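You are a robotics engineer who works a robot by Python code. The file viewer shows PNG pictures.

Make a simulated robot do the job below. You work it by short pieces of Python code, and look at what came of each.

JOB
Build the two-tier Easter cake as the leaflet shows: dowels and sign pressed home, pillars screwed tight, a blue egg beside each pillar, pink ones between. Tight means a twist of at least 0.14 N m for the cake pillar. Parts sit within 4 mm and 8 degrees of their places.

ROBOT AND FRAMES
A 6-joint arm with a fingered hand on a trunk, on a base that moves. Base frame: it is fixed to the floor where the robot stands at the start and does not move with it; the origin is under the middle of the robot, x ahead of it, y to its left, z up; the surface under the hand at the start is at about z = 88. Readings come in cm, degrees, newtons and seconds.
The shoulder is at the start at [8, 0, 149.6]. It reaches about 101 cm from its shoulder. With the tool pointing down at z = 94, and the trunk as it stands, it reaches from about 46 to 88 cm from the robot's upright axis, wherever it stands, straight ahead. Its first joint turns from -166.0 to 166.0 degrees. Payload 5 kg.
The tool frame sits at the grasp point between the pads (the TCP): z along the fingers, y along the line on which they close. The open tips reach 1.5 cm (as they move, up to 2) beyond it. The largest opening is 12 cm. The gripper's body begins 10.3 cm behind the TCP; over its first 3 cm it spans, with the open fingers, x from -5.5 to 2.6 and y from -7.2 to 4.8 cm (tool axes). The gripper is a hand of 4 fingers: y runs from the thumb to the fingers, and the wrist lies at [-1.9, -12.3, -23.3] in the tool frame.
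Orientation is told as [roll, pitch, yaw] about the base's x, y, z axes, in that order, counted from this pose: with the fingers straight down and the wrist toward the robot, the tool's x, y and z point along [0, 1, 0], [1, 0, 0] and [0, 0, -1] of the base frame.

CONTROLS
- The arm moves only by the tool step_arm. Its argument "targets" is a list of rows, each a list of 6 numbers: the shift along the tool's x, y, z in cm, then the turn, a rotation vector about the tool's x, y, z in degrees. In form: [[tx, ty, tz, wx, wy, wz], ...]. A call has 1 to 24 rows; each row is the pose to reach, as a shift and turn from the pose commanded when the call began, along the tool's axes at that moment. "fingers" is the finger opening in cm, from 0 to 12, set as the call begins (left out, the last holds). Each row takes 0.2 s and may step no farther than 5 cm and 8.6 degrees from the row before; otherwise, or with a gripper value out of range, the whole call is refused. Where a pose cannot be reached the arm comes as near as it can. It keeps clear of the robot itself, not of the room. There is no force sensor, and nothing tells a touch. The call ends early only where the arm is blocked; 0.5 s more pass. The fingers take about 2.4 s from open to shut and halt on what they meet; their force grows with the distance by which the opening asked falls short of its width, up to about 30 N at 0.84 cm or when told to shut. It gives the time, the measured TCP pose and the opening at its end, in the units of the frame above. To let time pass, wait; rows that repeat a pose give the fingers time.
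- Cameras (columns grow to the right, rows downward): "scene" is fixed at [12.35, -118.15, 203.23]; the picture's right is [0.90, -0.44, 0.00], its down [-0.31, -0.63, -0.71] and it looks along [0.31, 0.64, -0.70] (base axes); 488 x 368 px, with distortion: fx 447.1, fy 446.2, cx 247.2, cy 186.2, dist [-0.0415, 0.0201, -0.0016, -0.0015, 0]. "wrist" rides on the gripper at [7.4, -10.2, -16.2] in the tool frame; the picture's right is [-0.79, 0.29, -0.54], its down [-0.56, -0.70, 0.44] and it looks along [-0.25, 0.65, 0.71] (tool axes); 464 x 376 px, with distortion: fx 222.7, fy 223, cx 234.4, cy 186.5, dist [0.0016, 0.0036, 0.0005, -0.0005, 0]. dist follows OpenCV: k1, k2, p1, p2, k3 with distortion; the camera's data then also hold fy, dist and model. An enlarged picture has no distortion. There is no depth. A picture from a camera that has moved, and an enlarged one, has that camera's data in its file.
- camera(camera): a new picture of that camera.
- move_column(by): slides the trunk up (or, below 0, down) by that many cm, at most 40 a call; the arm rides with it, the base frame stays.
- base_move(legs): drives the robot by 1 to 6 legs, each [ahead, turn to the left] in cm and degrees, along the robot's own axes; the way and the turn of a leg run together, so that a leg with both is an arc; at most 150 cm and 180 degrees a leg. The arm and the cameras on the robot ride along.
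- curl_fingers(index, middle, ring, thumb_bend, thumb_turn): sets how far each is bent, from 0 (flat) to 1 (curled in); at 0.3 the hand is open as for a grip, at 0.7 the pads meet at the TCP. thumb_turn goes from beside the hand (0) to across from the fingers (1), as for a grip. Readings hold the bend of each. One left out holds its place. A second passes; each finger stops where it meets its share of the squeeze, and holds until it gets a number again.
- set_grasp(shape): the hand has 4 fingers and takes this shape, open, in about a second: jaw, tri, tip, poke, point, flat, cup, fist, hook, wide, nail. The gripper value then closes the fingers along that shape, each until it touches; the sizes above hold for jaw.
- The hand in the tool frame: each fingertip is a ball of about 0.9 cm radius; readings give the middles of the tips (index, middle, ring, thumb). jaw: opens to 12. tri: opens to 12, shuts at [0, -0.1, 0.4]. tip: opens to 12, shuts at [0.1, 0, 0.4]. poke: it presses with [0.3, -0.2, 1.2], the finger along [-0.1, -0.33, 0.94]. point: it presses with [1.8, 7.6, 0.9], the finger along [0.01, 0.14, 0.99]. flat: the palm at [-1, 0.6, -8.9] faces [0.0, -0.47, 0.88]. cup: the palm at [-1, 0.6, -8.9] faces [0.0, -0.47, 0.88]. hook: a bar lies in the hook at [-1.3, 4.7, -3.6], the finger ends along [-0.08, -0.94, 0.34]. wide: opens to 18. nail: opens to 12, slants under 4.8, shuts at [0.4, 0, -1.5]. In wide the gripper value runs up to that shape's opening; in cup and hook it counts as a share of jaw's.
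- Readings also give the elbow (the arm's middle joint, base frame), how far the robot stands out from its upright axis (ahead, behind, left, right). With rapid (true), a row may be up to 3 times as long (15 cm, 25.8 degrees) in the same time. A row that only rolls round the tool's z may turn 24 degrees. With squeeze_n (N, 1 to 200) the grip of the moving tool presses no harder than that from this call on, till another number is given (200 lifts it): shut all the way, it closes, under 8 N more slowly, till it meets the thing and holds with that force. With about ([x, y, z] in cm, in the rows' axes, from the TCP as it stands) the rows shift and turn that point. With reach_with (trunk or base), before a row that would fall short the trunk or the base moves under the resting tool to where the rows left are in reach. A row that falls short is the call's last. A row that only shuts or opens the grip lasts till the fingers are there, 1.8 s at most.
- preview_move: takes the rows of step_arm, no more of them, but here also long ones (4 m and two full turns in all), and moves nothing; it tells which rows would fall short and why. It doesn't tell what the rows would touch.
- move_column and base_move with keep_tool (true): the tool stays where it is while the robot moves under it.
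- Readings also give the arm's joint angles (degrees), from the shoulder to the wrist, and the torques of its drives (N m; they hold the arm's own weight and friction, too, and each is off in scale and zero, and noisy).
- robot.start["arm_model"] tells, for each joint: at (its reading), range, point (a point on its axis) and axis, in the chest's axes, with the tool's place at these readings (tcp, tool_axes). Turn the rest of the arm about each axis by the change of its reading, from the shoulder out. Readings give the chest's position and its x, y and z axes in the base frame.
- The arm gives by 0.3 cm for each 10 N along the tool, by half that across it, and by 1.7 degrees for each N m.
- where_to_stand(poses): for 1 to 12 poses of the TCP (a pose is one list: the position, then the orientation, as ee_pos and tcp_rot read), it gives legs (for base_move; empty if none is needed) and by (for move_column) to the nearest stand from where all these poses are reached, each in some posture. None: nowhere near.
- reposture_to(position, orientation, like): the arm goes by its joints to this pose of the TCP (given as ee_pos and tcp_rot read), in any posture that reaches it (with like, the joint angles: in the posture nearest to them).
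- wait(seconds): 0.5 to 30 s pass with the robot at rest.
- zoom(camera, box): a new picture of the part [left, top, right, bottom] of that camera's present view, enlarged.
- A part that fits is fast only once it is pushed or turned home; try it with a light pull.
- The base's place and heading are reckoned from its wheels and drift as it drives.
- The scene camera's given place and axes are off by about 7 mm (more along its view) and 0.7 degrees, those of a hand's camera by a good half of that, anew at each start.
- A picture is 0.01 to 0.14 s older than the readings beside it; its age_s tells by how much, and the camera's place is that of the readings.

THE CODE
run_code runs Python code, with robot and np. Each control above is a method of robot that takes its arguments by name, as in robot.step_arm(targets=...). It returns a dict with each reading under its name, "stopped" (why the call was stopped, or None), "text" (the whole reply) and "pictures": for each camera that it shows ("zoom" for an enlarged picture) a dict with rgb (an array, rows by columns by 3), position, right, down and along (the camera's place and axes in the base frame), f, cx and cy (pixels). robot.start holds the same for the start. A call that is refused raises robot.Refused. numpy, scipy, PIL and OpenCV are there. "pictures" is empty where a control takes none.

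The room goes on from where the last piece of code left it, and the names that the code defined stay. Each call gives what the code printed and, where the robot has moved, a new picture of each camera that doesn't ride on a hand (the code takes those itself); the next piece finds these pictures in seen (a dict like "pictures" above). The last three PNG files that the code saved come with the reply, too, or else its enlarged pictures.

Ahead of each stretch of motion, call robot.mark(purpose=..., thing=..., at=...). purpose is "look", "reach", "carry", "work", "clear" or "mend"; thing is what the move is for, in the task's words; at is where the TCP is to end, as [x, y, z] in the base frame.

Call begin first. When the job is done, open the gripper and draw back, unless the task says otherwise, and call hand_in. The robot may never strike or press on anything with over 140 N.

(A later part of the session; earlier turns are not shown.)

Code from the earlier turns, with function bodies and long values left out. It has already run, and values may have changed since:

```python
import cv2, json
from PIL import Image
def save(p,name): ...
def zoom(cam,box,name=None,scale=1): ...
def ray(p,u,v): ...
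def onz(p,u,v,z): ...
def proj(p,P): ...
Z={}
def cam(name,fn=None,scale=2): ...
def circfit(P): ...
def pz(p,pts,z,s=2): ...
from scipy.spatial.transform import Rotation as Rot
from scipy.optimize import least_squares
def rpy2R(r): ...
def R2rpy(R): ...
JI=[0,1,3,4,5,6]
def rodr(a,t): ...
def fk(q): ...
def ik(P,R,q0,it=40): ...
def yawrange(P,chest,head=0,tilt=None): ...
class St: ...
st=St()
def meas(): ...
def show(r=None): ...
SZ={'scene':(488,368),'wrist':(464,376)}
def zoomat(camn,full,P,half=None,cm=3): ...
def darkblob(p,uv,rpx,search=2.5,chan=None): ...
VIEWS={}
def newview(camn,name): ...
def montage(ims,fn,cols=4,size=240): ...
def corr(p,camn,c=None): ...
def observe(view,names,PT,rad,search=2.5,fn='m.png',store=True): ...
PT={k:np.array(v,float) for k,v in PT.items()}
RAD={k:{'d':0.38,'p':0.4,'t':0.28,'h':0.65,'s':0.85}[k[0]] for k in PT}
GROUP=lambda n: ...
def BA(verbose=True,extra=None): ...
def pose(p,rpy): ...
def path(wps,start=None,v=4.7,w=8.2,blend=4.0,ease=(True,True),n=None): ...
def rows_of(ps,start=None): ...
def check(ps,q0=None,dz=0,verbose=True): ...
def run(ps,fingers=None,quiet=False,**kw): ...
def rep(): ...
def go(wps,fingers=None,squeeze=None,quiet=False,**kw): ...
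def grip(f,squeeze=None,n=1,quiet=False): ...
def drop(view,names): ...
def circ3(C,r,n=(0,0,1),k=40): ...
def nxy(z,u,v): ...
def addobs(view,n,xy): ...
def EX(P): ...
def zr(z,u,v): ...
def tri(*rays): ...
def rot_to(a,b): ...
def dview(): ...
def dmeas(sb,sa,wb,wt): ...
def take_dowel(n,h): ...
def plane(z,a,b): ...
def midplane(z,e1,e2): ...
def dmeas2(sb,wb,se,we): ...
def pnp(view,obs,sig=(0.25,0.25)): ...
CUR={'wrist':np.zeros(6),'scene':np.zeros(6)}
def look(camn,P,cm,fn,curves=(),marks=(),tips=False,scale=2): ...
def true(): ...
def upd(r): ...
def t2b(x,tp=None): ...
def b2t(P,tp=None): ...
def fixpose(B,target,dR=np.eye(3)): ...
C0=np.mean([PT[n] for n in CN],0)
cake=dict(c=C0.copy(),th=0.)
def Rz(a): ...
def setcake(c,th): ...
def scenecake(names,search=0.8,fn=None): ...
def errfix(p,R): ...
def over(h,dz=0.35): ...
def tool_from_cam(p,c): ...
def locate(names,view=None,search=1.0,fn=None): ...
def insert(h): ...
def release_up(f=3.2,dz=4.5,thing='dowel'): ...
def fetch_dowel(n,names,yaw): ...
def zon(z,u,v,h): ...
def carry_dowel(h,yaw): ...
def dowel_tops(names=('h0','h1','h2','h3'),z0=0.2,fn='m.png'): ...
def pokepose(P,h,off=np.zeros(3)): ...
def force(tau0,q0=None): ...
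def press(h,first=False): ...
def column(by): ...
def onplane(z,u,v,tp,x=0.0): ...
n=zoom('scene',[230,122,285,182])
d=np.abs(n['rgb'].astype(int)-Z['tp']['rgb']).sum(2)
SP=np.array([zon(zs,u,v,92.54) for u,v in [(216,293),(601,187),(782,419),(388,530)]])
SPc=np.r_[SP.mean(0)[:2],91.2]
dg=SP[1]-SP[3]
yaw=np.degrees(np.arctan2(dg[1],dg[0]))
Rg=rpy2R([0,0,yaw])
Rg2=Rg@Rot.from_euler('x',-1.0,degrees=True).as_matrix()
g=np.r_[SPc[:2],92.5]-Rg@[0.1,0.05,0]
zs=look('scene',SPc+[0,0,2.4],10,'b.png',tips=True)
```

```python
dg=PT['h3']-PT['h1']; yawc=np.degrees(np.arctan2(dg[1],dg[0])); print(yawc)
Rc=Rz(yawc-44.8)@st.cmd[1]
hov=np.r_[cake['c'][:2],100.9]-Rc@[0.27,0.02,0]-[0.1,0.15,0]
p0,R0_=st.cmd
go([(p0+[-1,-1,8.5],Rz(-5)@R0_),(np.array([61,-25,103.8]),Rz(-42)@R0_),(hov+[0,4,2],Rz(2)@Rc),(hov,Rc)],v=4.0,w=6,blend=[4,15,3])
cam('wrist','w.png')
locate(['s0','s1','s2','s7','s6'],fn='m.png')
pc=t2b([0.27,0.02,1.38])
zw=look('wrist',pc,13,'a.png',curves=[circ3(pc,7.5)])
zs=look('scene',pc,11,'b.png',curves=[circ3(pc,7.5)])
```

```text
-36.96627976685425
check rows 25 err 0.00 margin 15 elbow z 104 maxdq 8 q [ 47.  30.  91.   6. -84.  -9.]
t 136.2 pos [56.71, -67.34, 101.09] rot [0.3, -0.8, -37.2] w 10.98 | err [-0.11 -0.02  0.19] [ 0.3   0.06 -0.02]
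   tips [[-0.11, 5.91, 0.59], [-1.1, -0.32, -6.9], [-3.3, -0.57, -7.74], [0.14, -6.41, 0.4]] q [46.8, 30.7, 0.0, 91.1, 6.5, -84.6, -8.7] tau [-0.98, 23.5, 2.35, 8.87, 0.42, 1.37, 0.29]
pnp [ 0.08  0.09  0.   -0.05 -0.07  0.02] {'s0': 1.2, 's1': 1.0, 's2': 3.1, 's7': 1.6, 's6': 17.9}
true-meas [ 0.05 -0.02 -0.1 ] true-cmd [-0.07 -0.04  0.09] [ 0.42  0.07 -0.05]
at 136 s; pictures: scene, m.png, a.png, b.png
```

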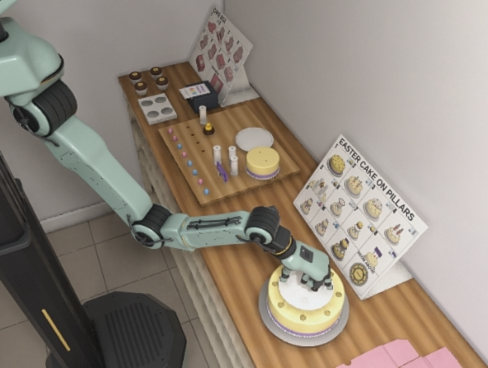

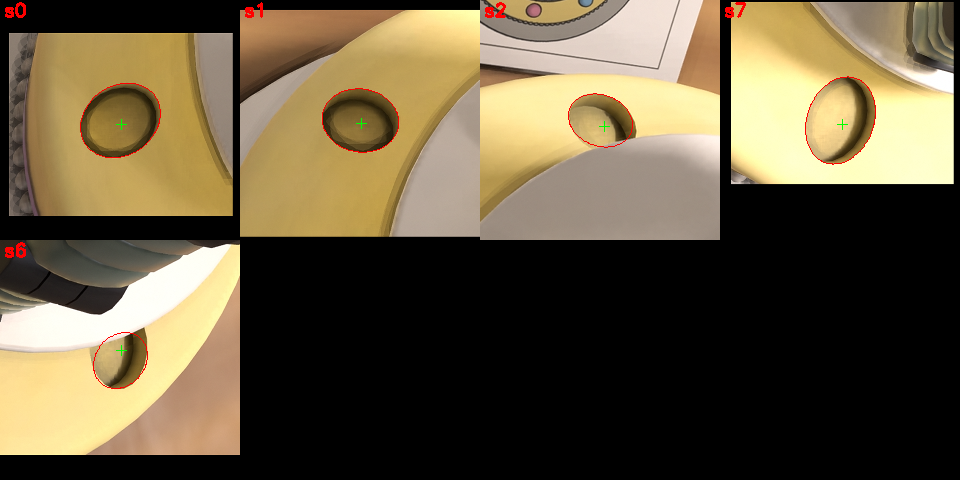

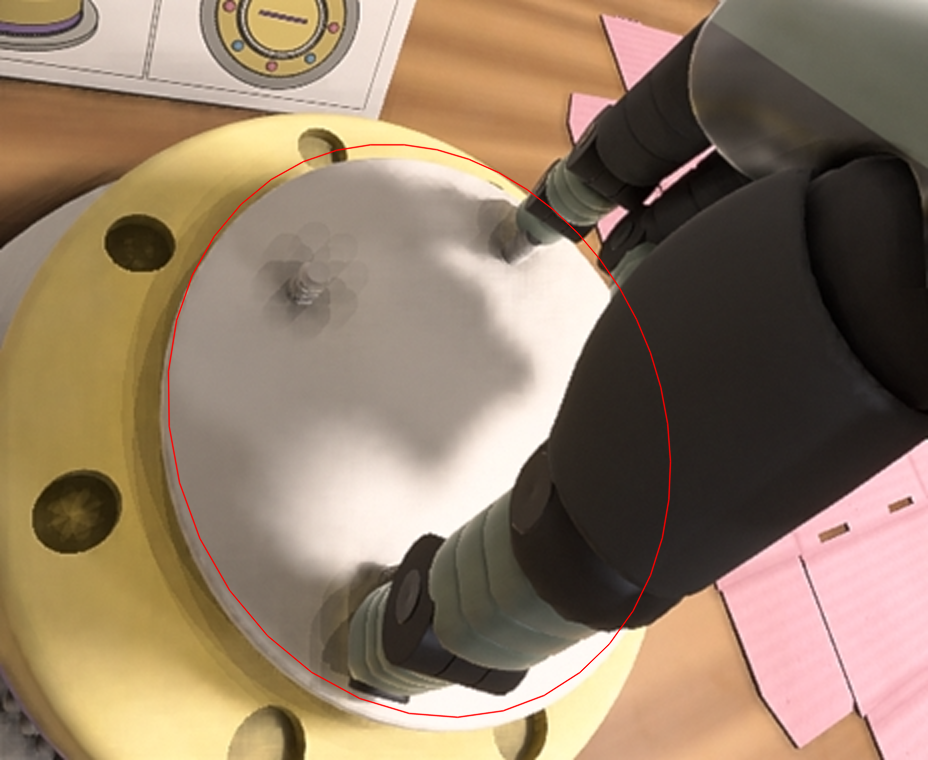

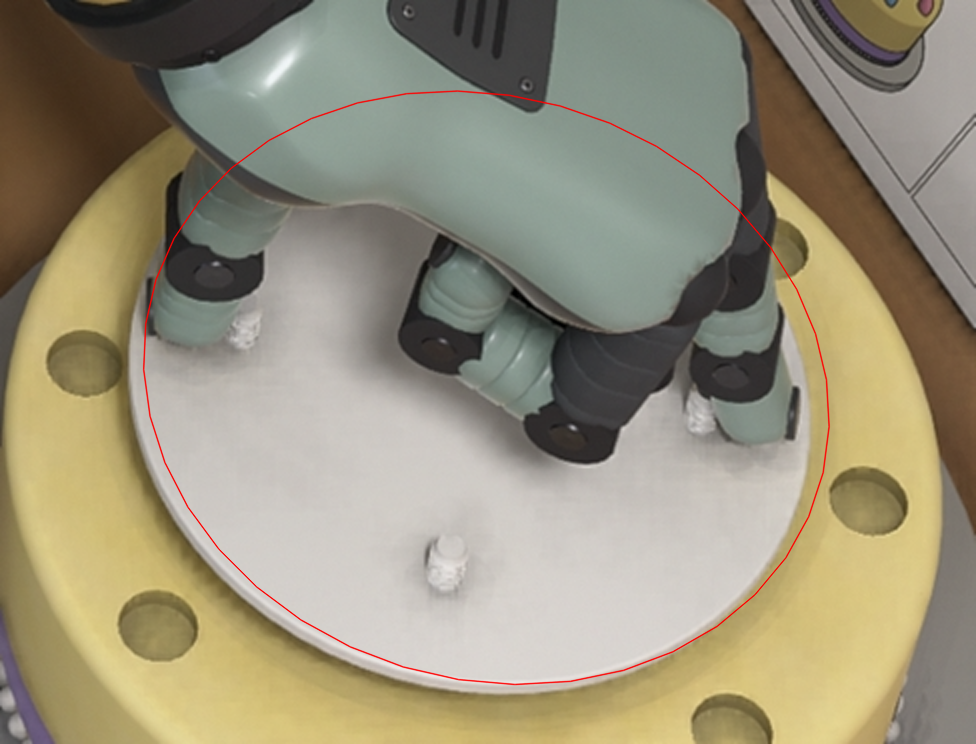

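```python
def chroma(z):
    a=cv2.GaussianBlur(z['rgb'].astype(np.float32),(0,0),0.7); return (a[...,2]+8)/(a[...,0]+a[...,1]+16)*2
def disc_pts(x,r,t,ang):
    R=Rot.from_rotvec([x[3],x[4],0],degrees=True).as_matrix()
    top=np.stack([r*np.cos(ang),r*np.sin(ang),0*ang],1); return x[:3]+top@R.T, x[:3]+(top-[0,0,t])@R.T
def sil(z,x,r,t,ang):
    a,b=disc_pts(x,r,t,ang); a2,_=disc_pts(x,r,t,ang+0.01)
    ua,ub=proj(z,a),proj(z,b); tg=proj(z,a2)-ua; tg/=np.linalg.norm(tg,axis=1)[:,None]; n=np.stack([tg[:,1],-tg[:,0]],1)
    n*=np.sign(((ua-proj(z,x[:3]))*n).sum(1))[:,None]
    useb=((ub-ua)*n).sum(1)>0; return np.where(useb[:,None],ub,ua),n,useb
def edges(z,x,r,t,rng=8,thr=0.04,sign=-1):
    ang=np.linspace(0,2*np.pi,120,endpoint=False); u,n,_=sil(z,x,r,t,ang); C=chroma(z); s=np.arange(-rng,rng+.01,0.25); out=[]
    for k in range(len(ang)):
        X=(u[k,0]+s*n[k,0]).astype(np.float32); Y=(u[k,1]+s*n[k,1]).astype(np.float32)
        if X.min()<1 or Y.min()<1 or X.max()>C.shape[1]-2 or Y.max()>C.shape[0]-2: continue
        pr=cv2.remap(C,X[None],Y[None],cv2.INTER_LINEAR)[0]; gr=sign*np.gradient(pr)*4; i=np.argmax(gr)
        if gr[i]>thr*0.5 and 6<i<len(s)-7 and sign*(pr[min(i+10,len(s)-1)]-pr[max(i-10,0)])>thr*2: out.append((ang[k],X[i],Y[i]))
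    return np.array(out)
def fit_disc(zz,x0,r,t,extra=None,prior=(1,1,1,3,3,5)):
    x=np.array(x0,float)
    for rng in (14,6,4):
        E=[edges(z,x,r,t,rng) for z in zz]
        def res(x):
            o=[]
            for z,e in zip(zz,E):
                u,n,_=sil(z,x,r,t,e[:,0]); o.append(((u-e[:,1:])*n).sum(1)/0.4)
            if extra: o.append(extra(x))
            o.append((x-x0)/np.array(prior[:len(x)])); return np.concatenate(o)
        s=least_squares(res,x,loss='cauchy',f_scale=1.5 if rng<10 else 6); x=s.x
    sd=np.sqrt(np.diag(np.linalg.inv(s.jac.T@s.jac))); print('fit',x.round(2),'sd',sd.round(2),[len(e) for e in E],'med',np.median(np.abs(s.fun)).round(2))
    return x,E
def draw(z,fn,curves=(),marks=(),pts=None):
    sc=z['scale']; im=cv2.resize(z['rgb'],None,fx=sc,fy=sc,interpolation=cv2.INTER_CUBIC); f=lambda X:((proj(z,X)+.5)*sc-.5)
    for c in curves: cv2.polylines(im,[(f(c)*16).astype(np.int32)],False,(255,0,0),1,cv2.LINE_AA,4)
    for m in marks: u=f(m)[0]; cv2.drawMarker(im,(int(round(u[0])),int(round(u[1]))),(0,200,0),0,12)
    if pts is not None:
        for u in pts: cv2.circle(im,(int((u[0]+.5)*sc),int((u[1]+.5)*sc)),2,(0,0,255),-1)
    Image.fromarray(im).save(fn)
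def studs(x,h=1.34):
    R=Rot.from_rotvec([x[3],x[4],0],degrees=True).as_matrix()@Rz(x[5])
    return x[:3]+np.array([[5.09*np.cos(a),5.09*np.sin(a),h] for a in np.radians([53,143,-127,-37])])@R.T
locate(['s0','s1','s7'])
zw=look('wrist',pc,13,None); zs=look('scene',pc,11,None)
zs2=look('scene',pc+[-3,-4,1],3,'c.png'); zw2=look('wrist',pc+[3,4,1],2,'d.png')
x,E=fit_disc([zs,zw],np.r_[pc+[-0.25,0.15,0],0,0,0],7.5,0.35)
ang=np.linspace(0,2*np.pi,90)
draw(zs,'b.png',curves=disc_pts(x,7.5,.35,ang),marks=studs(x),pts=E[0][:,1:]); draw(zw,'a.png',curves=disc_pts(x,7.5,.35,ang),marks=studs(x),pts=E[1][:,1:])
draw(zs2,'/tmp/c.jpg',marks=studs(x)); draw(zw2,'/tmp/d.jpg',marks=studs(x))
Image.fromarray(np.hstack([np.array(Image.open('/tmp/c.jpg'))[:744,:],np.array(Image.open('/tmp/d.jpg'))[:744,:]])).save('e.png')
```

```text
pnp [ 0.06  0.07 -0.06  0.03 -0.02 -0.13] {'s0': 0.8, 's1': 0.4, 's7': 0.5}
true-meas [ 0.06  0.   -0.03] true-cmd [-0.05 -0.02  0.16] [0.3  0.1  0.07]
fit [ 56.66 -67.02  99.48  -0.11   0.75   0.  ] sd [0.   0.   0.01 0.13 0.07 5.  ] [79, 77] med 0.88
at 136 s; pictures: b.png, a.png, e.png
```

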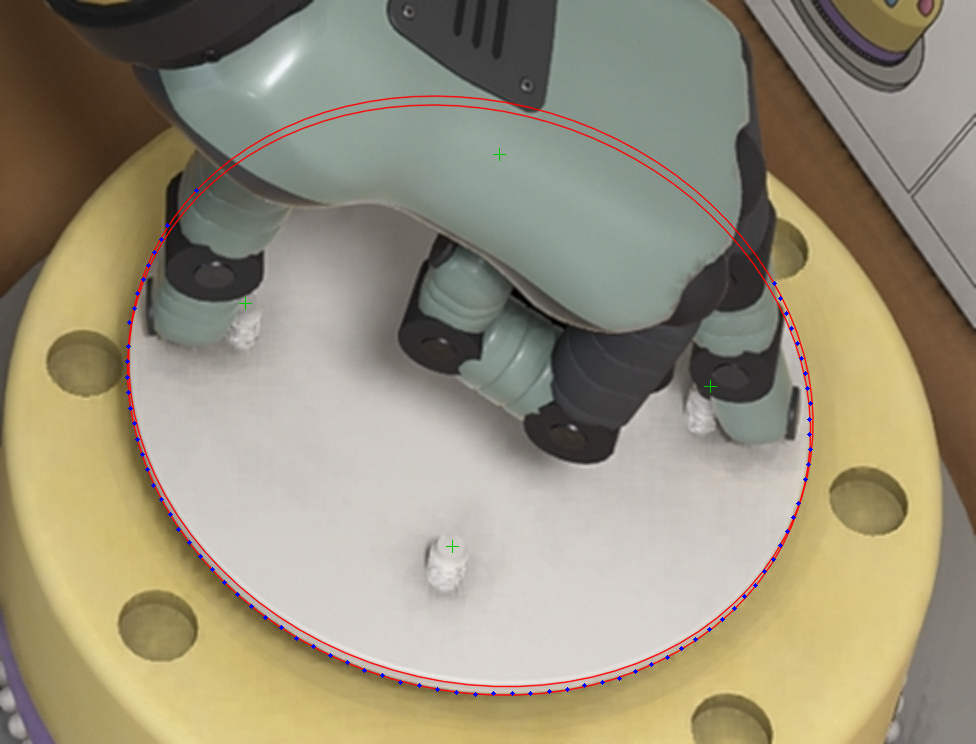

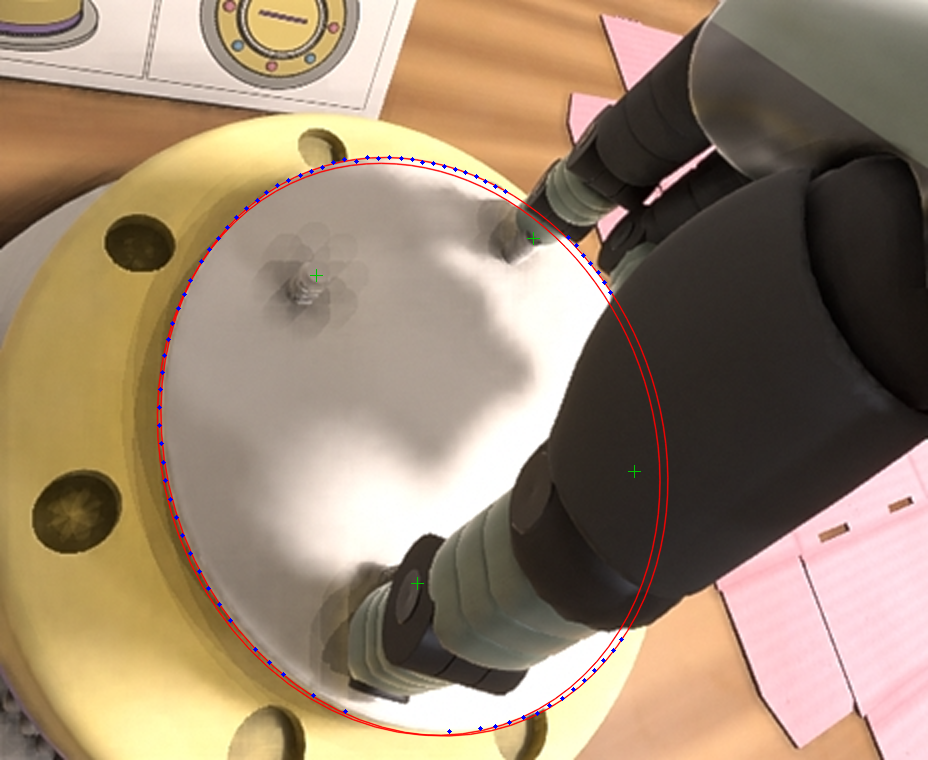

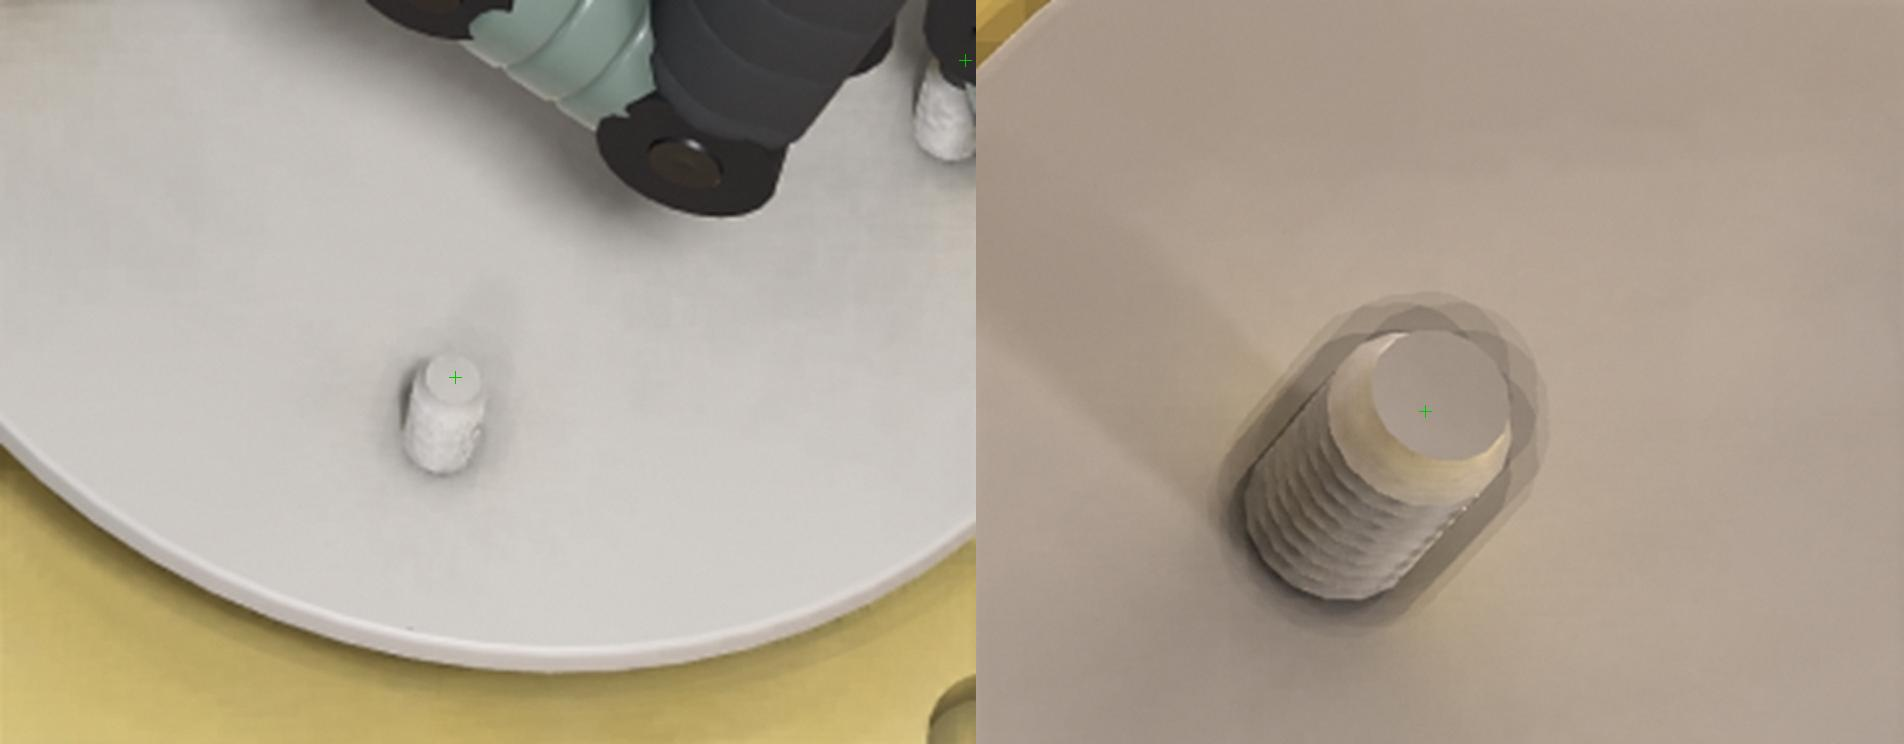

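```python
def px(z,u,v): s=z['scale']; return np.array([(u+.5)/s-.5,(v+.5)/s-.5])
def ex(x):
    S=studs(x,x[6]); return np.r_[(proj(zs2,S[2])[0]-px(zs2,452,377))/0.7,(proj(zw2,S[0])[0]-px(zw2,464,395))/1.5]
for r_ in (7.46,7.48,7.5):
    x1,E=fit_disc([zs,zw],np.r_[x,1.34],r_,0.35,extra=ex,prior=(1,1,1,3,3,5,0.1)); print(r_,ex(x1).round(1))
x,E=fit_disc([zs,zw],np.r_[x,1.34],7.48,0.35,extra=ex,prior=(1,1,1,3,3,5,0.1))
Rp=Rot.from_rotvec([x[3],x[4],0],degrees=True).as_matrix()@Rz(x[5]); print(cake['c'],b2t(x[:3]))
tp=fixpose(x[:3],np.r_[cake['c'][:2],97.19+1.35+0.25],Rp.T)
ps=path([tp],v=0.6); run(ps+ps[-1:])
locate(['s0','s1','s7']); pc=np.r_[cake['c'][:2],98.8]
zw=look('wrist',pc,13,None); zs=look('scene',pc,11,None)
x,E=fit_disc([zs,zw],np.r_[pc,0,0,0],7.48,0.35)
draw(zs,'b.png',curves=disc_pts(x,7.48,.35,ang),marks=studs(x),pts=E[0][:,1:]); draw(zw,'a.png',curves=disc_pts(x,7.48,.35,ang),marks=studs(x),pts=E[1][:,1:])
zs2=look('scene',studs(x)[2],3,'/tmp/c.jpg',marks=studs(x)); zw2=look('wrist',studs(x)[0],2,'/tmp/d.jpg',marks=studs(x))
Image.fromarray(np.hstack([zs2['im'][:744],zw2['im'][:744]])).save('e.png')
```

```text
fit [ 56.65 -67.03  99.49   0.36   0.4   -0.32   1.39] sd [0.   0.   0.01 0.12 0.07 0.15 0.02] [79, 87] med 1.1
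7.46 [-0.2  0.1  1.   0.8]
fit [ 56.66 -67.03  99.5    0.34   0.55  -0.37   1.38] sd [0.   0.   0.01 0.12 0.07 0.16 0.02] [78, 84] med 0.9
7.48 [-0.4 -0.4  0.1  0.7]
fit [ 56.66 -67.03  99.47  -0.13   0.71  -0.49   1.42] sd [0.   0.   0.01 0.12 0.07 0.16 0.04] [79, 82] med 0.92
7.5 [-0.3 -3.4 -1.4  0. ]
fit [ 56.66 -67.03  99.5    0.34   0.55  -0.37   1.38] sd [0.   0.   0.01 0.12 0.07 0.16 0.02] [78, 84] med 0.9
[ 57.10176533 -66.9687903   96.87504484] [ 0.17138093 -0.30165967  1.55809595]
t 137.1 pos [57.47, -67.19, 100.25] rot [0.0, -1.8, -36.7] w 10.98 | err [0.21 0.07 0.05] [-0.2 -0.   0.1]
   tips [[-0.11, 5.91, 0.59], [-1.1, -0.32, -6.9], [-3.3, -0.57, -7.74], [0.14, -6.41, 0.4]] q [46.4, 29.9, 0.0, 90.7, 6.6, -82.3, -9.1] tau [-1.44, 24.24, 1.88, 8.39, 0.67, 1.48, 0.3]
pnp [-0.04  0.18 -0.13  0.03 -0.11 -0.37] {'s0': 3.4, 's1': 0.4, 's7': 0.7}
true-meas [-0.16 -0.04  0.07] true-cmd [0.05 0.03 0.12] [-0.27  0.1   0.52]
fit [ 57.16 -66.9   98.78  -1.16   0.44   0.  ] sd [0.   0.   0.01 0.13 0.06 5.  ] [77, 67] med 0.51
at 137 s; pictures: scene, b.png, a.png, e.png
```

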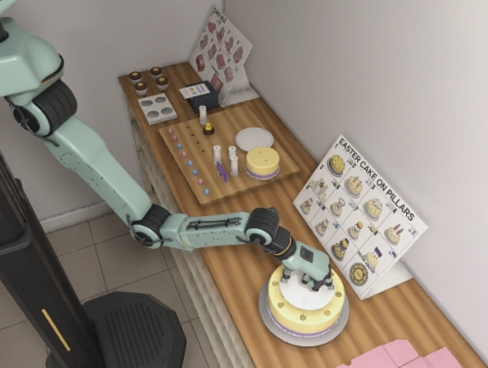

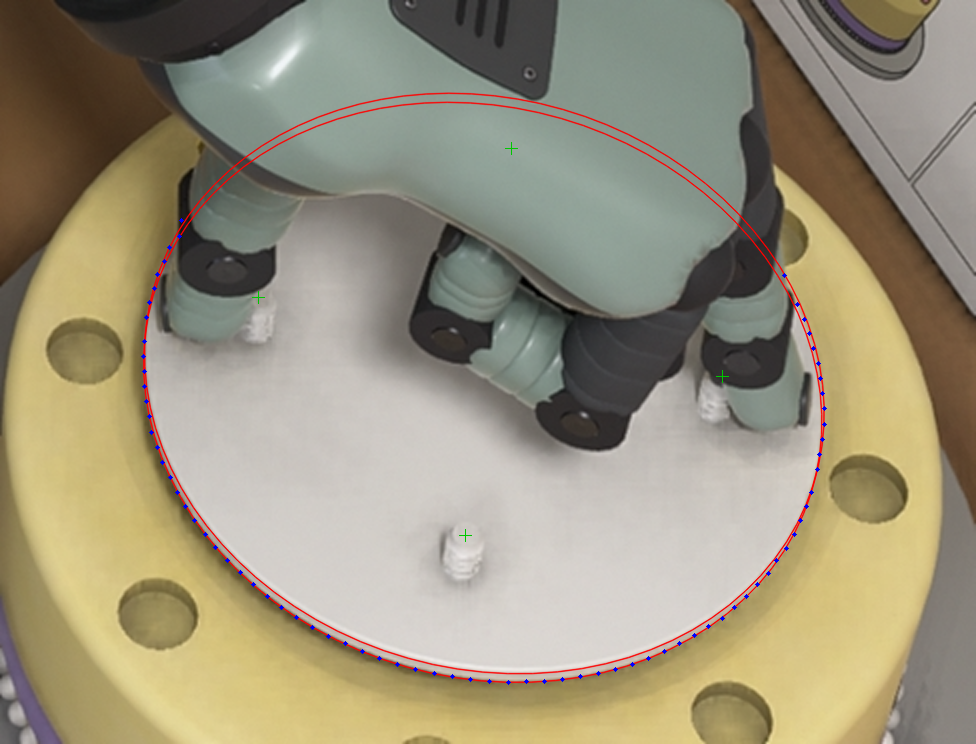

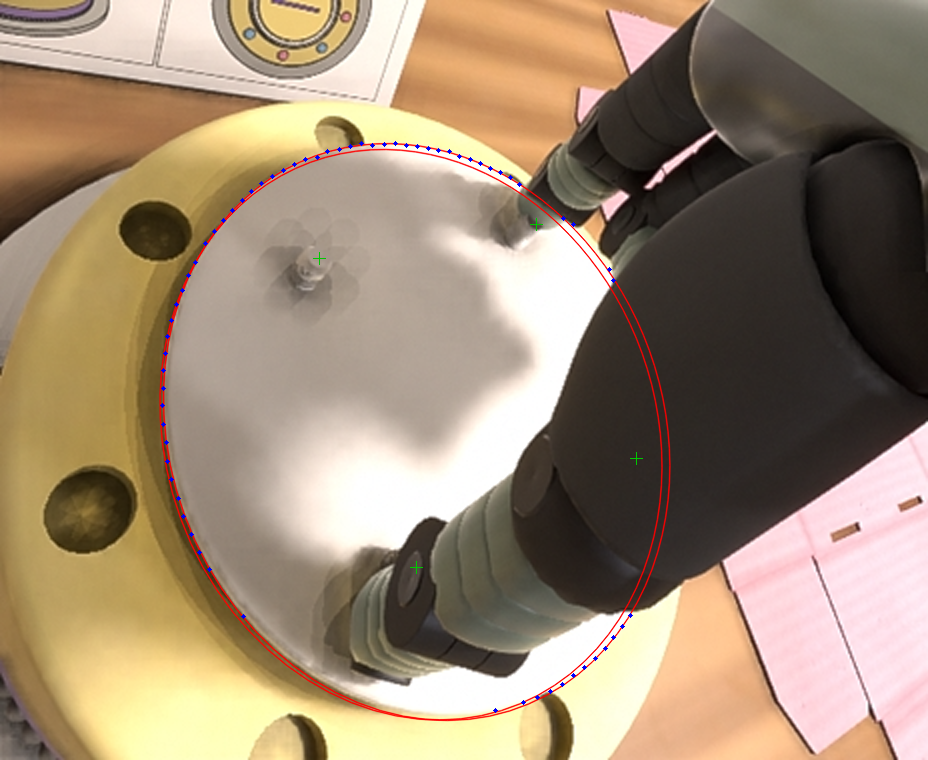

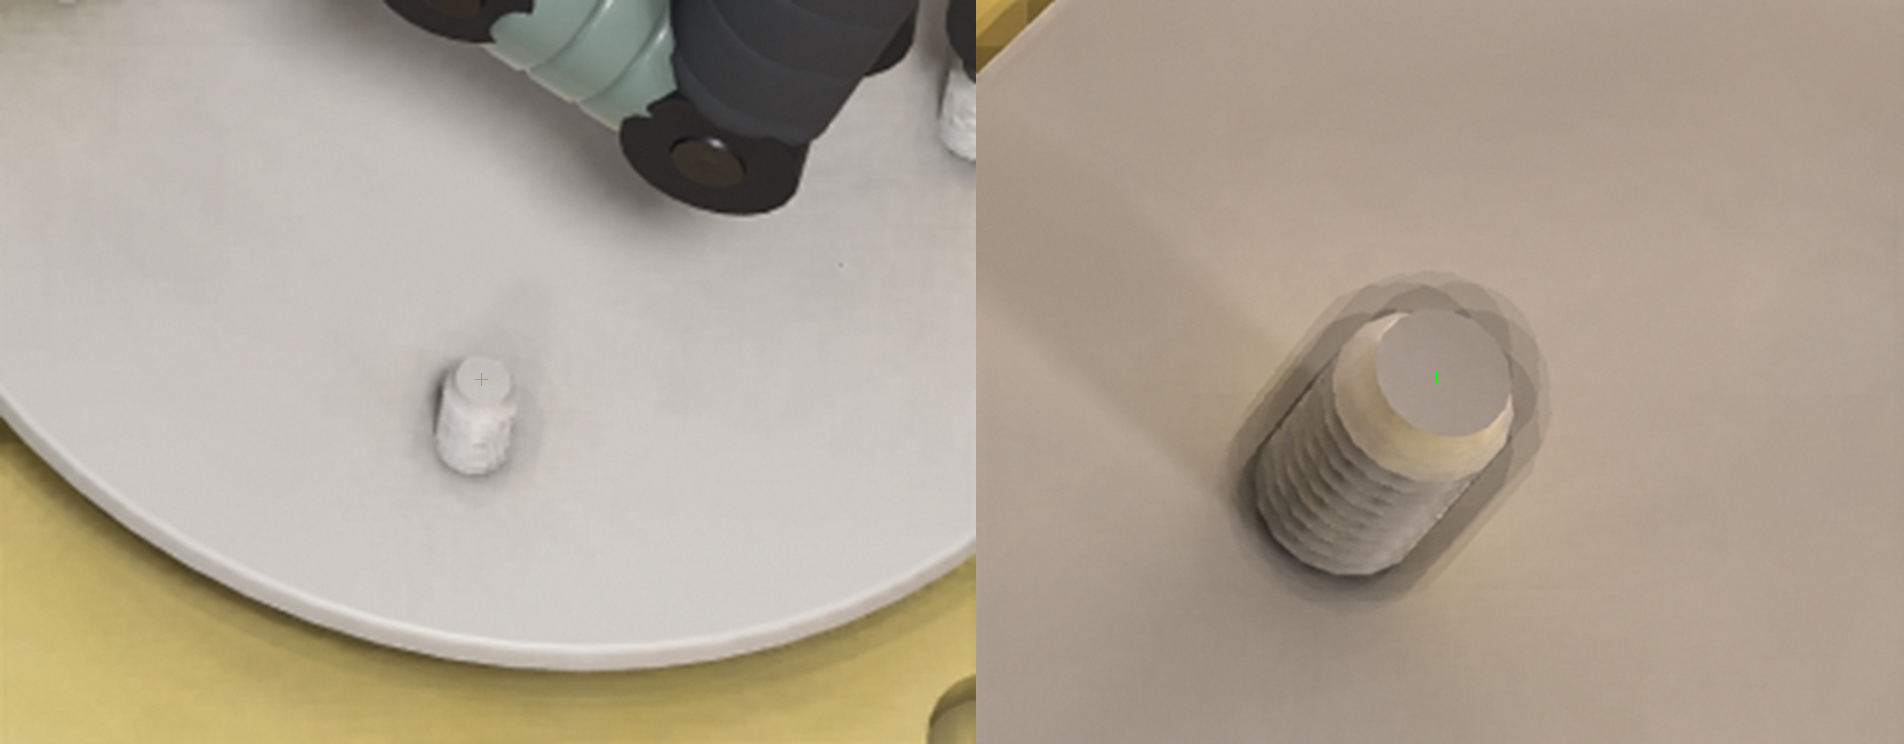

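```python
tau0=np.array(st.last['joint torques'])[JI]
p,R=st.cmd; dR=Rot.from_rotvec([0.5,-0.2,-0.1],degrees=True).as_matrix()
a=(p+[-0.07,-0.07,-0.15],dR@R); b=(p+[-0.09,-0.09,-1.25],dR@R)
run([a]+path([b],start=a,v=0.3)); print(force(tau0))
def plate_now(z0):
    global zs,zw,x
    locate(['s0','s1','s7']); pc=np.r_[cake['c'][:2],z0]
    zw=look('wrist',pc,13,None); zs=look('scene',pc,11,None)
    x,E=fit_disc([zs,zw],np.r_[pc,0,0,0],7.48,0.35)
    draw(zs,'b.png',curves=disc_pts(x,7.48,.35,ang),marks=studs(x),pts=E[0][:,1:]); draw(zw,'a.png',curves=disc_pts(x,7.48,.35,ang),marks=studs(x),pts=E[1][:,1:])
plate_now(97.7)
```

```text
t 138.5 pos [57.19, -67.23, 99.18] rot [0.5, -1.9, -36.7] w 10.89 | err [0.02 0.12 0.23] [-0.36 -0.18  0.22]
   tips [[-0.05, 5.96, 0.66], [-1.1, -0.32, -6.9], [-3.3, -0.57, -7.74], [0.0, -6.31, 0.33]] q [46.7, 29.3, 0.0, 89.7, 7.2, -80.7, -9.3] tau [0.25, 23.47, 2.19, 9.76, 0.52, 1.09, 0.2]
[ 3.9 -1.3 -2.8]
pnp [-0.56  2.12  0.72 -0.06 -0.03 14.82] {'s0': 101.7, 's1': 0.2, 's7': 2609.8}
true-meas [-1.    0.71 -2.41] true-cmd [-0.98  0.83 -2.18] [  5.61  -8.89 -10.03]
fit [ 5.711e+01 -6.693e+01  9.758e+01 -2.200e-01 -1.000e-02  0.000e+00] sd [0.01 0.01 0.03 0.16 0.12 5.  ] [79, 7] med 0.56
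at 139 s; pictures: scene, b.png, a.png
```

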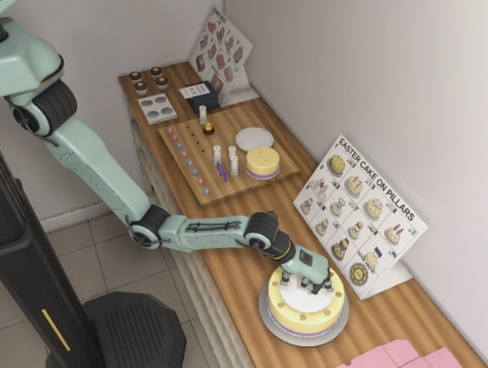

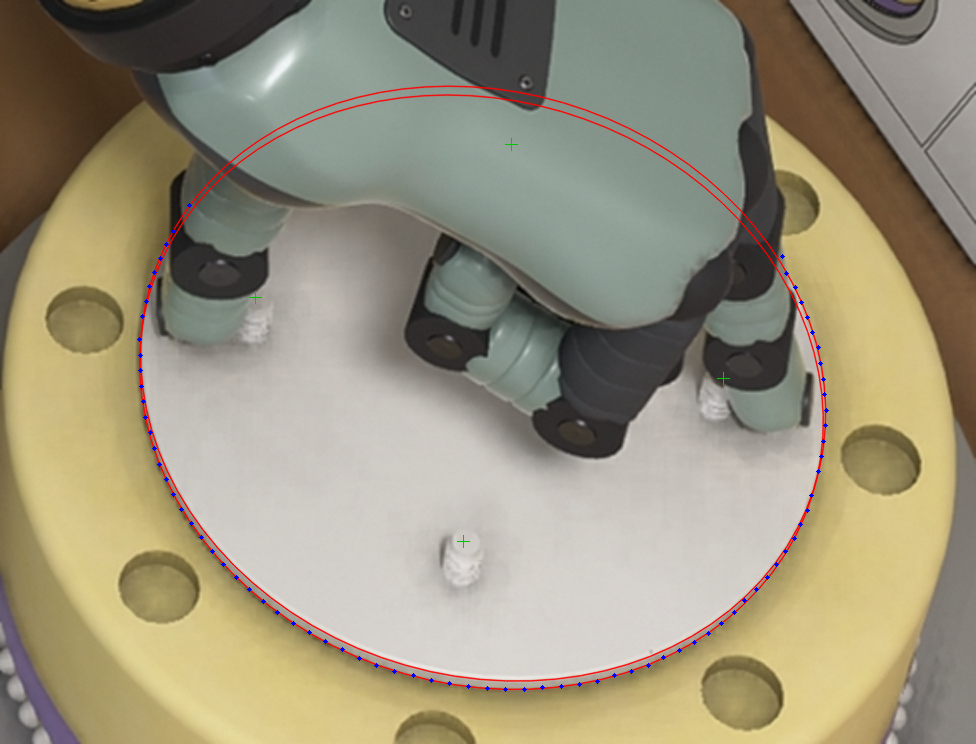

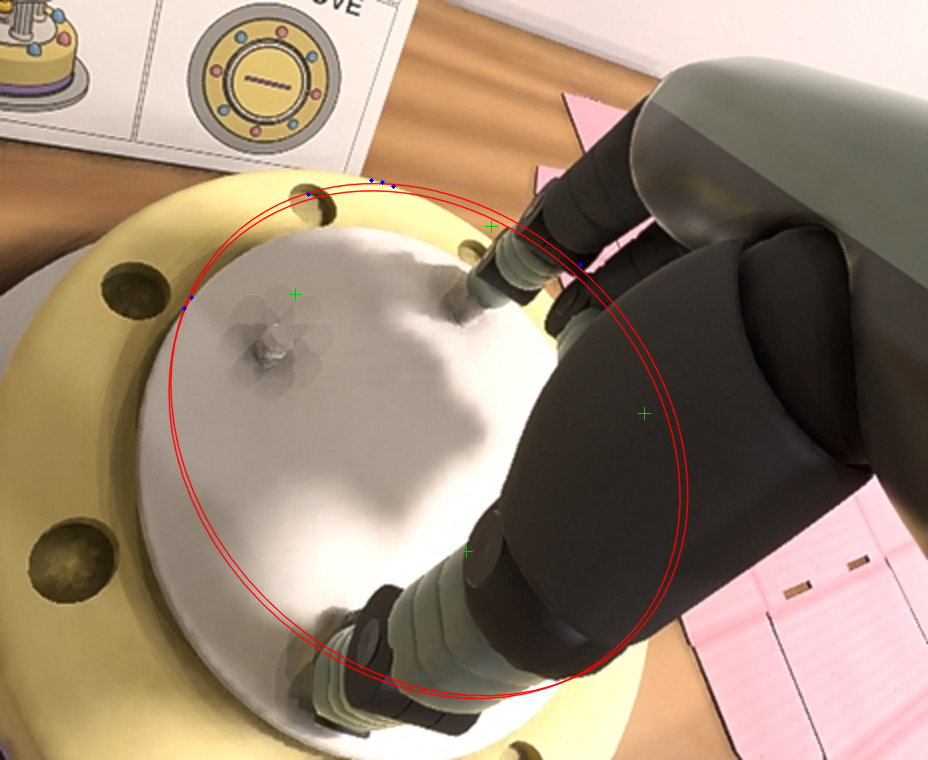

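```python
def locate(names,view=None,search=1.0,fn=None,gate=0.45):
    view=view or 'tmp'; p=newview('wrist',view); full=corr(p,'wrist')
    ok=[]
    for n in names:
        uv=proj(full,PT[n])[0]; m=1.6*RAD[n]*full['f']/((PT[n]-full['position'])@full['along'])+3
        if m>0 and m<uv[0]<464-m and m<uv[1]<376-m: ok.append(n)
    ob=observe(view,ok,PT,RAD,search=search,fn=fn or '/tmp/m.jpg',store=False)
    Rc=np.array([full['right'],full['down'],full['along']]).T
    for n in list(ob):
        C=(PT[n]-full['position'])@Rc
        if np.linalg.norm(C[:2]/C[2]-ob[n])*C[2]>gate: del ob[n]
    c=pnp(view,ob,sig=(0.15,0.15)) if ob else np.zeros(6); CUR['wrist']=c
    st.true=tool_from_cam(p,c); pm,R=meas()
    print('true-meas',(st.true[0]-pm).round(2),'true-cmd',(st.true[0]-st.cmd[0]).round(2),Rot.from_matrix(st.true[1]@st.cmd[1].T).as_rotvec(degrees=True).round(2))
    return ob
p,R=st.cmd
robot.mark(purpose='work',thing='stud plate',at=(p+[0,0,-0.1]).round(1).tolist())
run(path([(p+[0,0,-0.8],R)],v=0.4)); print(force(tau0))
robot.mark(purpose='clear',thing='stud plate',at=(p+[0,0,6]).round(1).tolist())
run([(p+[0,0,0.1],R)]*2+path([(p+[0,0,6],R)],start=(p+[0,0,0.1],R),v=2.0),fingers=12)
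scenecake(['s3','s4','s5','s6'])
locate(['s%d'%i for i in range(8)])
pc=np.r_[cake['c'][:2],97.55]
zw=look('wrist',pc,13,None); zs=look('scene',pc,11,None)
x,E=fit_disc([zs,zw],np.r_[pc,0,0,0],7.48,0.35)
draw(zs,'b.png',curves=disc_pts(x,7.48,.35,ang),marks=studs(x),pts=E[0][:,1:]); draw(zw,'a.png',curves=disc_pts(x,7.48,.35,ang),marks=studs(x),pts=E[1][:,1:])
```

```text
t 139.4 pos [57.25, -67.31, 98.84] rot [0.4, -2.1, -36.7] w 10.88 | err [0.08 0.04 0.69] [-0.56 -0.28  0.21]
   tips [[-0.05, 5.96, 0.66], [-1.1, -0.32, -6.9], [-3.3, -0.57, -7.74], [0.02, -6.49, 0.27]] q [46.7, 29.2, 0.0, 89.2, 7.2, -80.0, -9.3] tau [0.04, 17.43, 2.32, 3.4, 0.09, 0.17, 0.06]
[ 0.9  1.  10.6]
t 141.2 pos [57.16, -67.15, 105.09] rot [0.4, -1.8, -36.7] w 11.77 | err [-0.01  0.2   0.14] [-0.38 -0.04  0.21]
   tips [[0.03, 6.64, 0.39], [-1.08, -0.52, -5.56], [-3.25, -0.79, -6.61], [-0.03, -7.0, 0.18]] q [46.6, 33.0, 0.0, 94.2, 7.0, -88.9, -8.2] tau [-0.31, 24.41, 1.4, 7.84, 0.52, 1.15, 0.26]
cake [ 57.42 -66.94   3.6 ] change [ 0.32  0.02 -0.26] {'s3': 0.29, 's4': 0.28, 's5': 0.27, 's6': 0.0}
pnp [-0.15 -0.18  0.02  0.03 -0.01  0.12] {'s1': 0.2, 's2': 3.6, 's3': 0.8, 's6': 0.5, 's7': 0.5}
true-meas [0.3  0.04 0.03] true-cmd [0.29 0.23 0.17] [-0.33 -0.25  0.07]
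fit [ 57.04 -66.92  97.67  -0.17  -0.3    0.  ] sd [0.01 0.01 0.01 0.06 0.08 5.  ] [100, 33] med 0.64
at 141 s; pictures: scene, b.png, a.png
```

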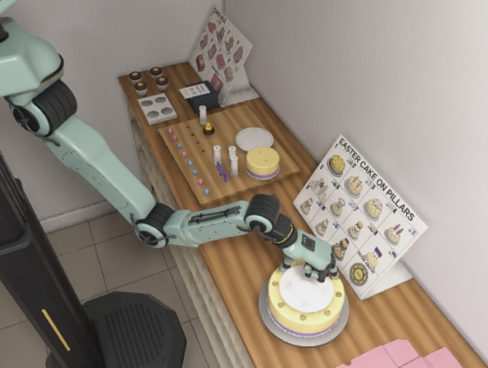

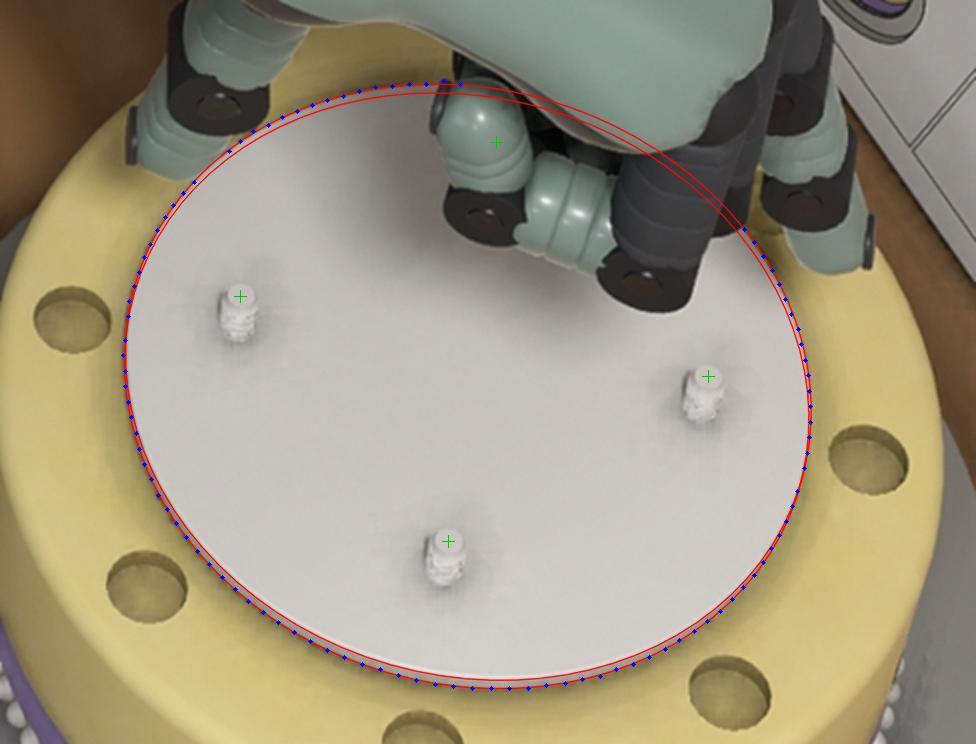

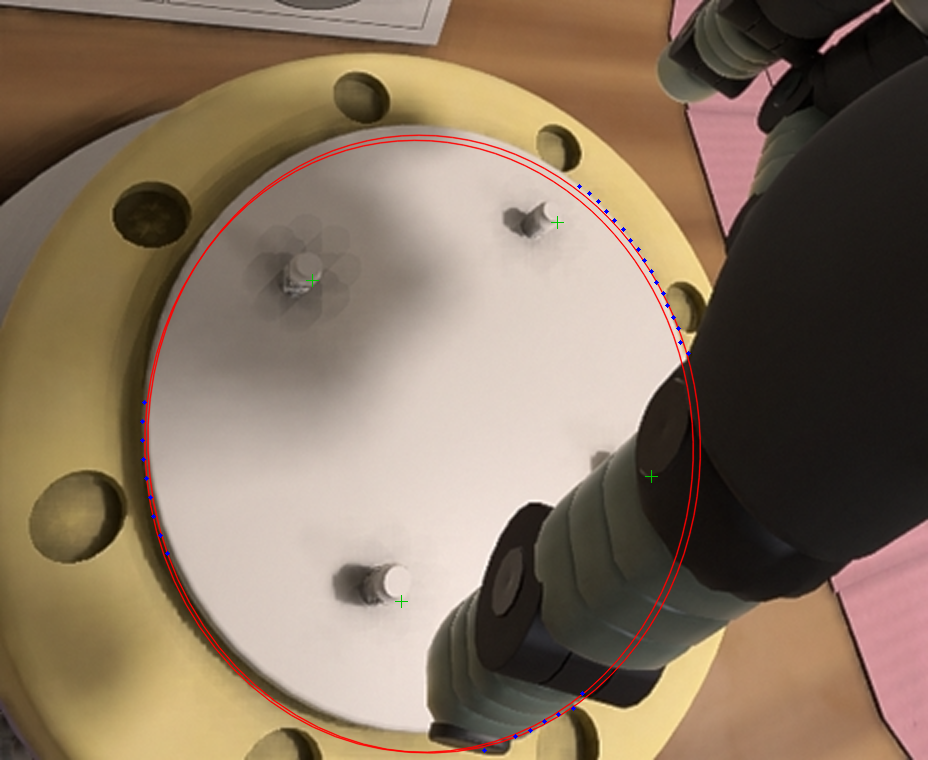

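```python
setcake([57.10,-66.97,C0[2]],3.87)
def ringfit(z,P,r,rng_cm=0.45,yellow=False):
    g=cv2.GaussianBlur(z['rgb'].astype(np.float32),(0,0),0.8); L=g[...,:2].mean(2)
    ang=np.linspace(0,2*np.pi,60,endpoint=False); C=np.array(P)+r*np.stack([np.cos(ang),np.sin(ang),0*ang],1)
    u=proj(z,C); c=proj(z,P)[0]; tg=np.roll(u,-1,0)-np.roll(u,1,0); n=np.stack([tg[:,1],-tg[:,0]],1); n/=np.linalg.norm(n,axis=1)[:,None]; n*=np.sign(((u-c)*n).sum(1))[:,None]
    ppc=z['f']/((np.array(P)-z['position'])@z['along'])
    gx=cv2.Sobel(np.log(L+15),cv2.CV_32F,1,0,ksize=3)/8; gy=cv2.Sobel(np.log(L+15),cv2.CV_32F,0,1,ksize=3)/8
    ok=(g[...,2]<0.85*g[...,0])&(g[...,1]>0.72*g[...,0]) if yellow else np.ones(L.shape,bool)
    gx=gx*ok; gy=gy*ok
    def score(d,sg):
        X=(u[None,:,0]+d[:,None,0]).astype(np.float32); Y=(u[None,:,1]+d[:,None,1]).astype(np.float32)
        a=cv2.remap(sg[0],X,Y,cv2.INTER_LINEAR); b=cv2.remap(sg[1],X,Y,cv2.INTER_LINEAR); v=a*n[None,:,0]+b*n[None,:,1]
        return np.sqrt(np.clip(v,0,None)).mean(1),v
    m=rng_cm*ppc; s1=max(1.0,0.03*ppc); sg=(cv2.GaussianBlur(gx,(0,0),s1),cv2.GaussianBlur(gy,(0,0),s1))
    gg=np.linspace(-m,m,41); d=np.array(np.meshgrid(gg,gg)).reshape(2,-1).T; sc,_=score(d,sg); d0=d[np.argmax(sc)]
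    # refine on edge points
    for it in range(2):
        s=np.arange(-0.11*ppc,0.11*ppc,0.25); E=[]
        for k in range(len(ang)):
            X=(u[k,0]+d0[0]+s*n[k,0]).astype(np.float32)[None]; Y=(u[k,1]+d0[1]+s*n[k,1]).astype(np.float32)[None]
            v=(cv2.remap(gx,X,Y,cv2.INTER_LINEAR)*n[k,0]+cv2.remap(gy,X,Y,cv2.INTER_LINEAR)*n[k,1])[0]; i=np.argmax(v)
            if v[i]>0.012 and 1<i<len(s)-2: E.append((k,s[i]))
        if len(E)<20: return None
        k=np.array([e[0] for e in E]); off=np.array([e[1] for e in E])
        so=least_squares(lambda x:np.r_[(n[k]@x[:2]+x[2]-off)/(0.015*ppc),x[2]/(0.03*ppc)],np.zeros(3),loss='cauchy'); d0=d0+so.x[:2]
    inl=(np.abs(so.fun[:-1])<2).sum()
    return c+d0,inl,u+d0+n*so.x[2]
def observe(view,names,PT,rad,search=1.0,fn='m.png',store=False):
    V=VIEWS[view]; camn=V['cam']; full=corr(V['p'],camn); ims=[]; out={}
    for n in names:
        P=PT[n]; uv=proj(full,P)[0]; w,h=SZ[camn]
        if not(3<uv[0]<w-3 and 3<uv[1]<h-3) or (P-full['position'])@full['along']<0: continue
        r=rad[n] if isinstance(rad,dict) else rad
        z=zoomat(camn,full,P,cm=r*2.4+0.4); zc=corr(z,camn)
        o=ringfit(zc,P,r,rng_cm=0.45*search,yellow=(n[0] in 'st'))
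        if o is None or o[1]<30: continue
        c=o[0]; out[n]=np.array([(c[0]-z['cx'])/z['f'],(c[1]-z['cy'])/z['f']])
        rpx=z['f']*r/((P-zc['position'])@zc['along']); k=240/(rpx*6); A=np.array([[k,0,120-k*c[0]],[0,k,120-k*c[1]]]); im=cv2.warpAffine(z['rgb'],A,(240,240),flags=cv2.INTER_CUBIC)
        cv2.polylines(im,[((np.c_[o[2],np.ones(60)]@A.T)*16).astype(np.int32)],True,(255,0,0),1,cv2.LINE_AA,4); cv2.putText(im,'%s %d'%(n,o[1]),(4,16),0,0.6,(255,0,0),2); ims.append(im)
    if ims: montage(ims,fn,cols=4)
    return out
SE=['s%d'%i for i in range(8)]
scenecake(SE,fn='m1.png')
locate(SE,fn='m2.png')
zw=look('wrist',pc,13,None); zs=look('scene',pc,11,None)
x,E=fit_disc([zs,zw],np.r_[pc,0,0,0],7.48,0.35)
draw(zw,'a.png',curves=disc_pts(x,7.48,.35,ang),marks=studs(x),pts=E[1][:,1:])
```

```text
cake [ 57.11 -66.97   3.85] change [ 0.01  0.   -0.02] {'s3': 0.01, 's4': 0.01, 's5': 0.01, 's6': 0.0, 's7': 0.0}
pnp [-0.08  0.09 -0.11  0.   -0.03 -0.08] {'s0': 0.5, 's1': 0.2, 's2': 0.1, 's3': 0.2, 's4': 0.2, 's6': 0.5}
true-meas [-0.02  0.05  0.03] true-cmd [-0.03  0.24  0.18] [-0.38 -0.11  0.21]
fit [ 5.708e+01 -6.688e+01  9.759e+01 -6.000e-02 -3.200e-01  0.000e+00] sd [0.   0.   0.01 0.05 0.06 5.  ] [98, 86] med 0.56
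at 141 s; pictures: m1.png, m2.png, a.png
```

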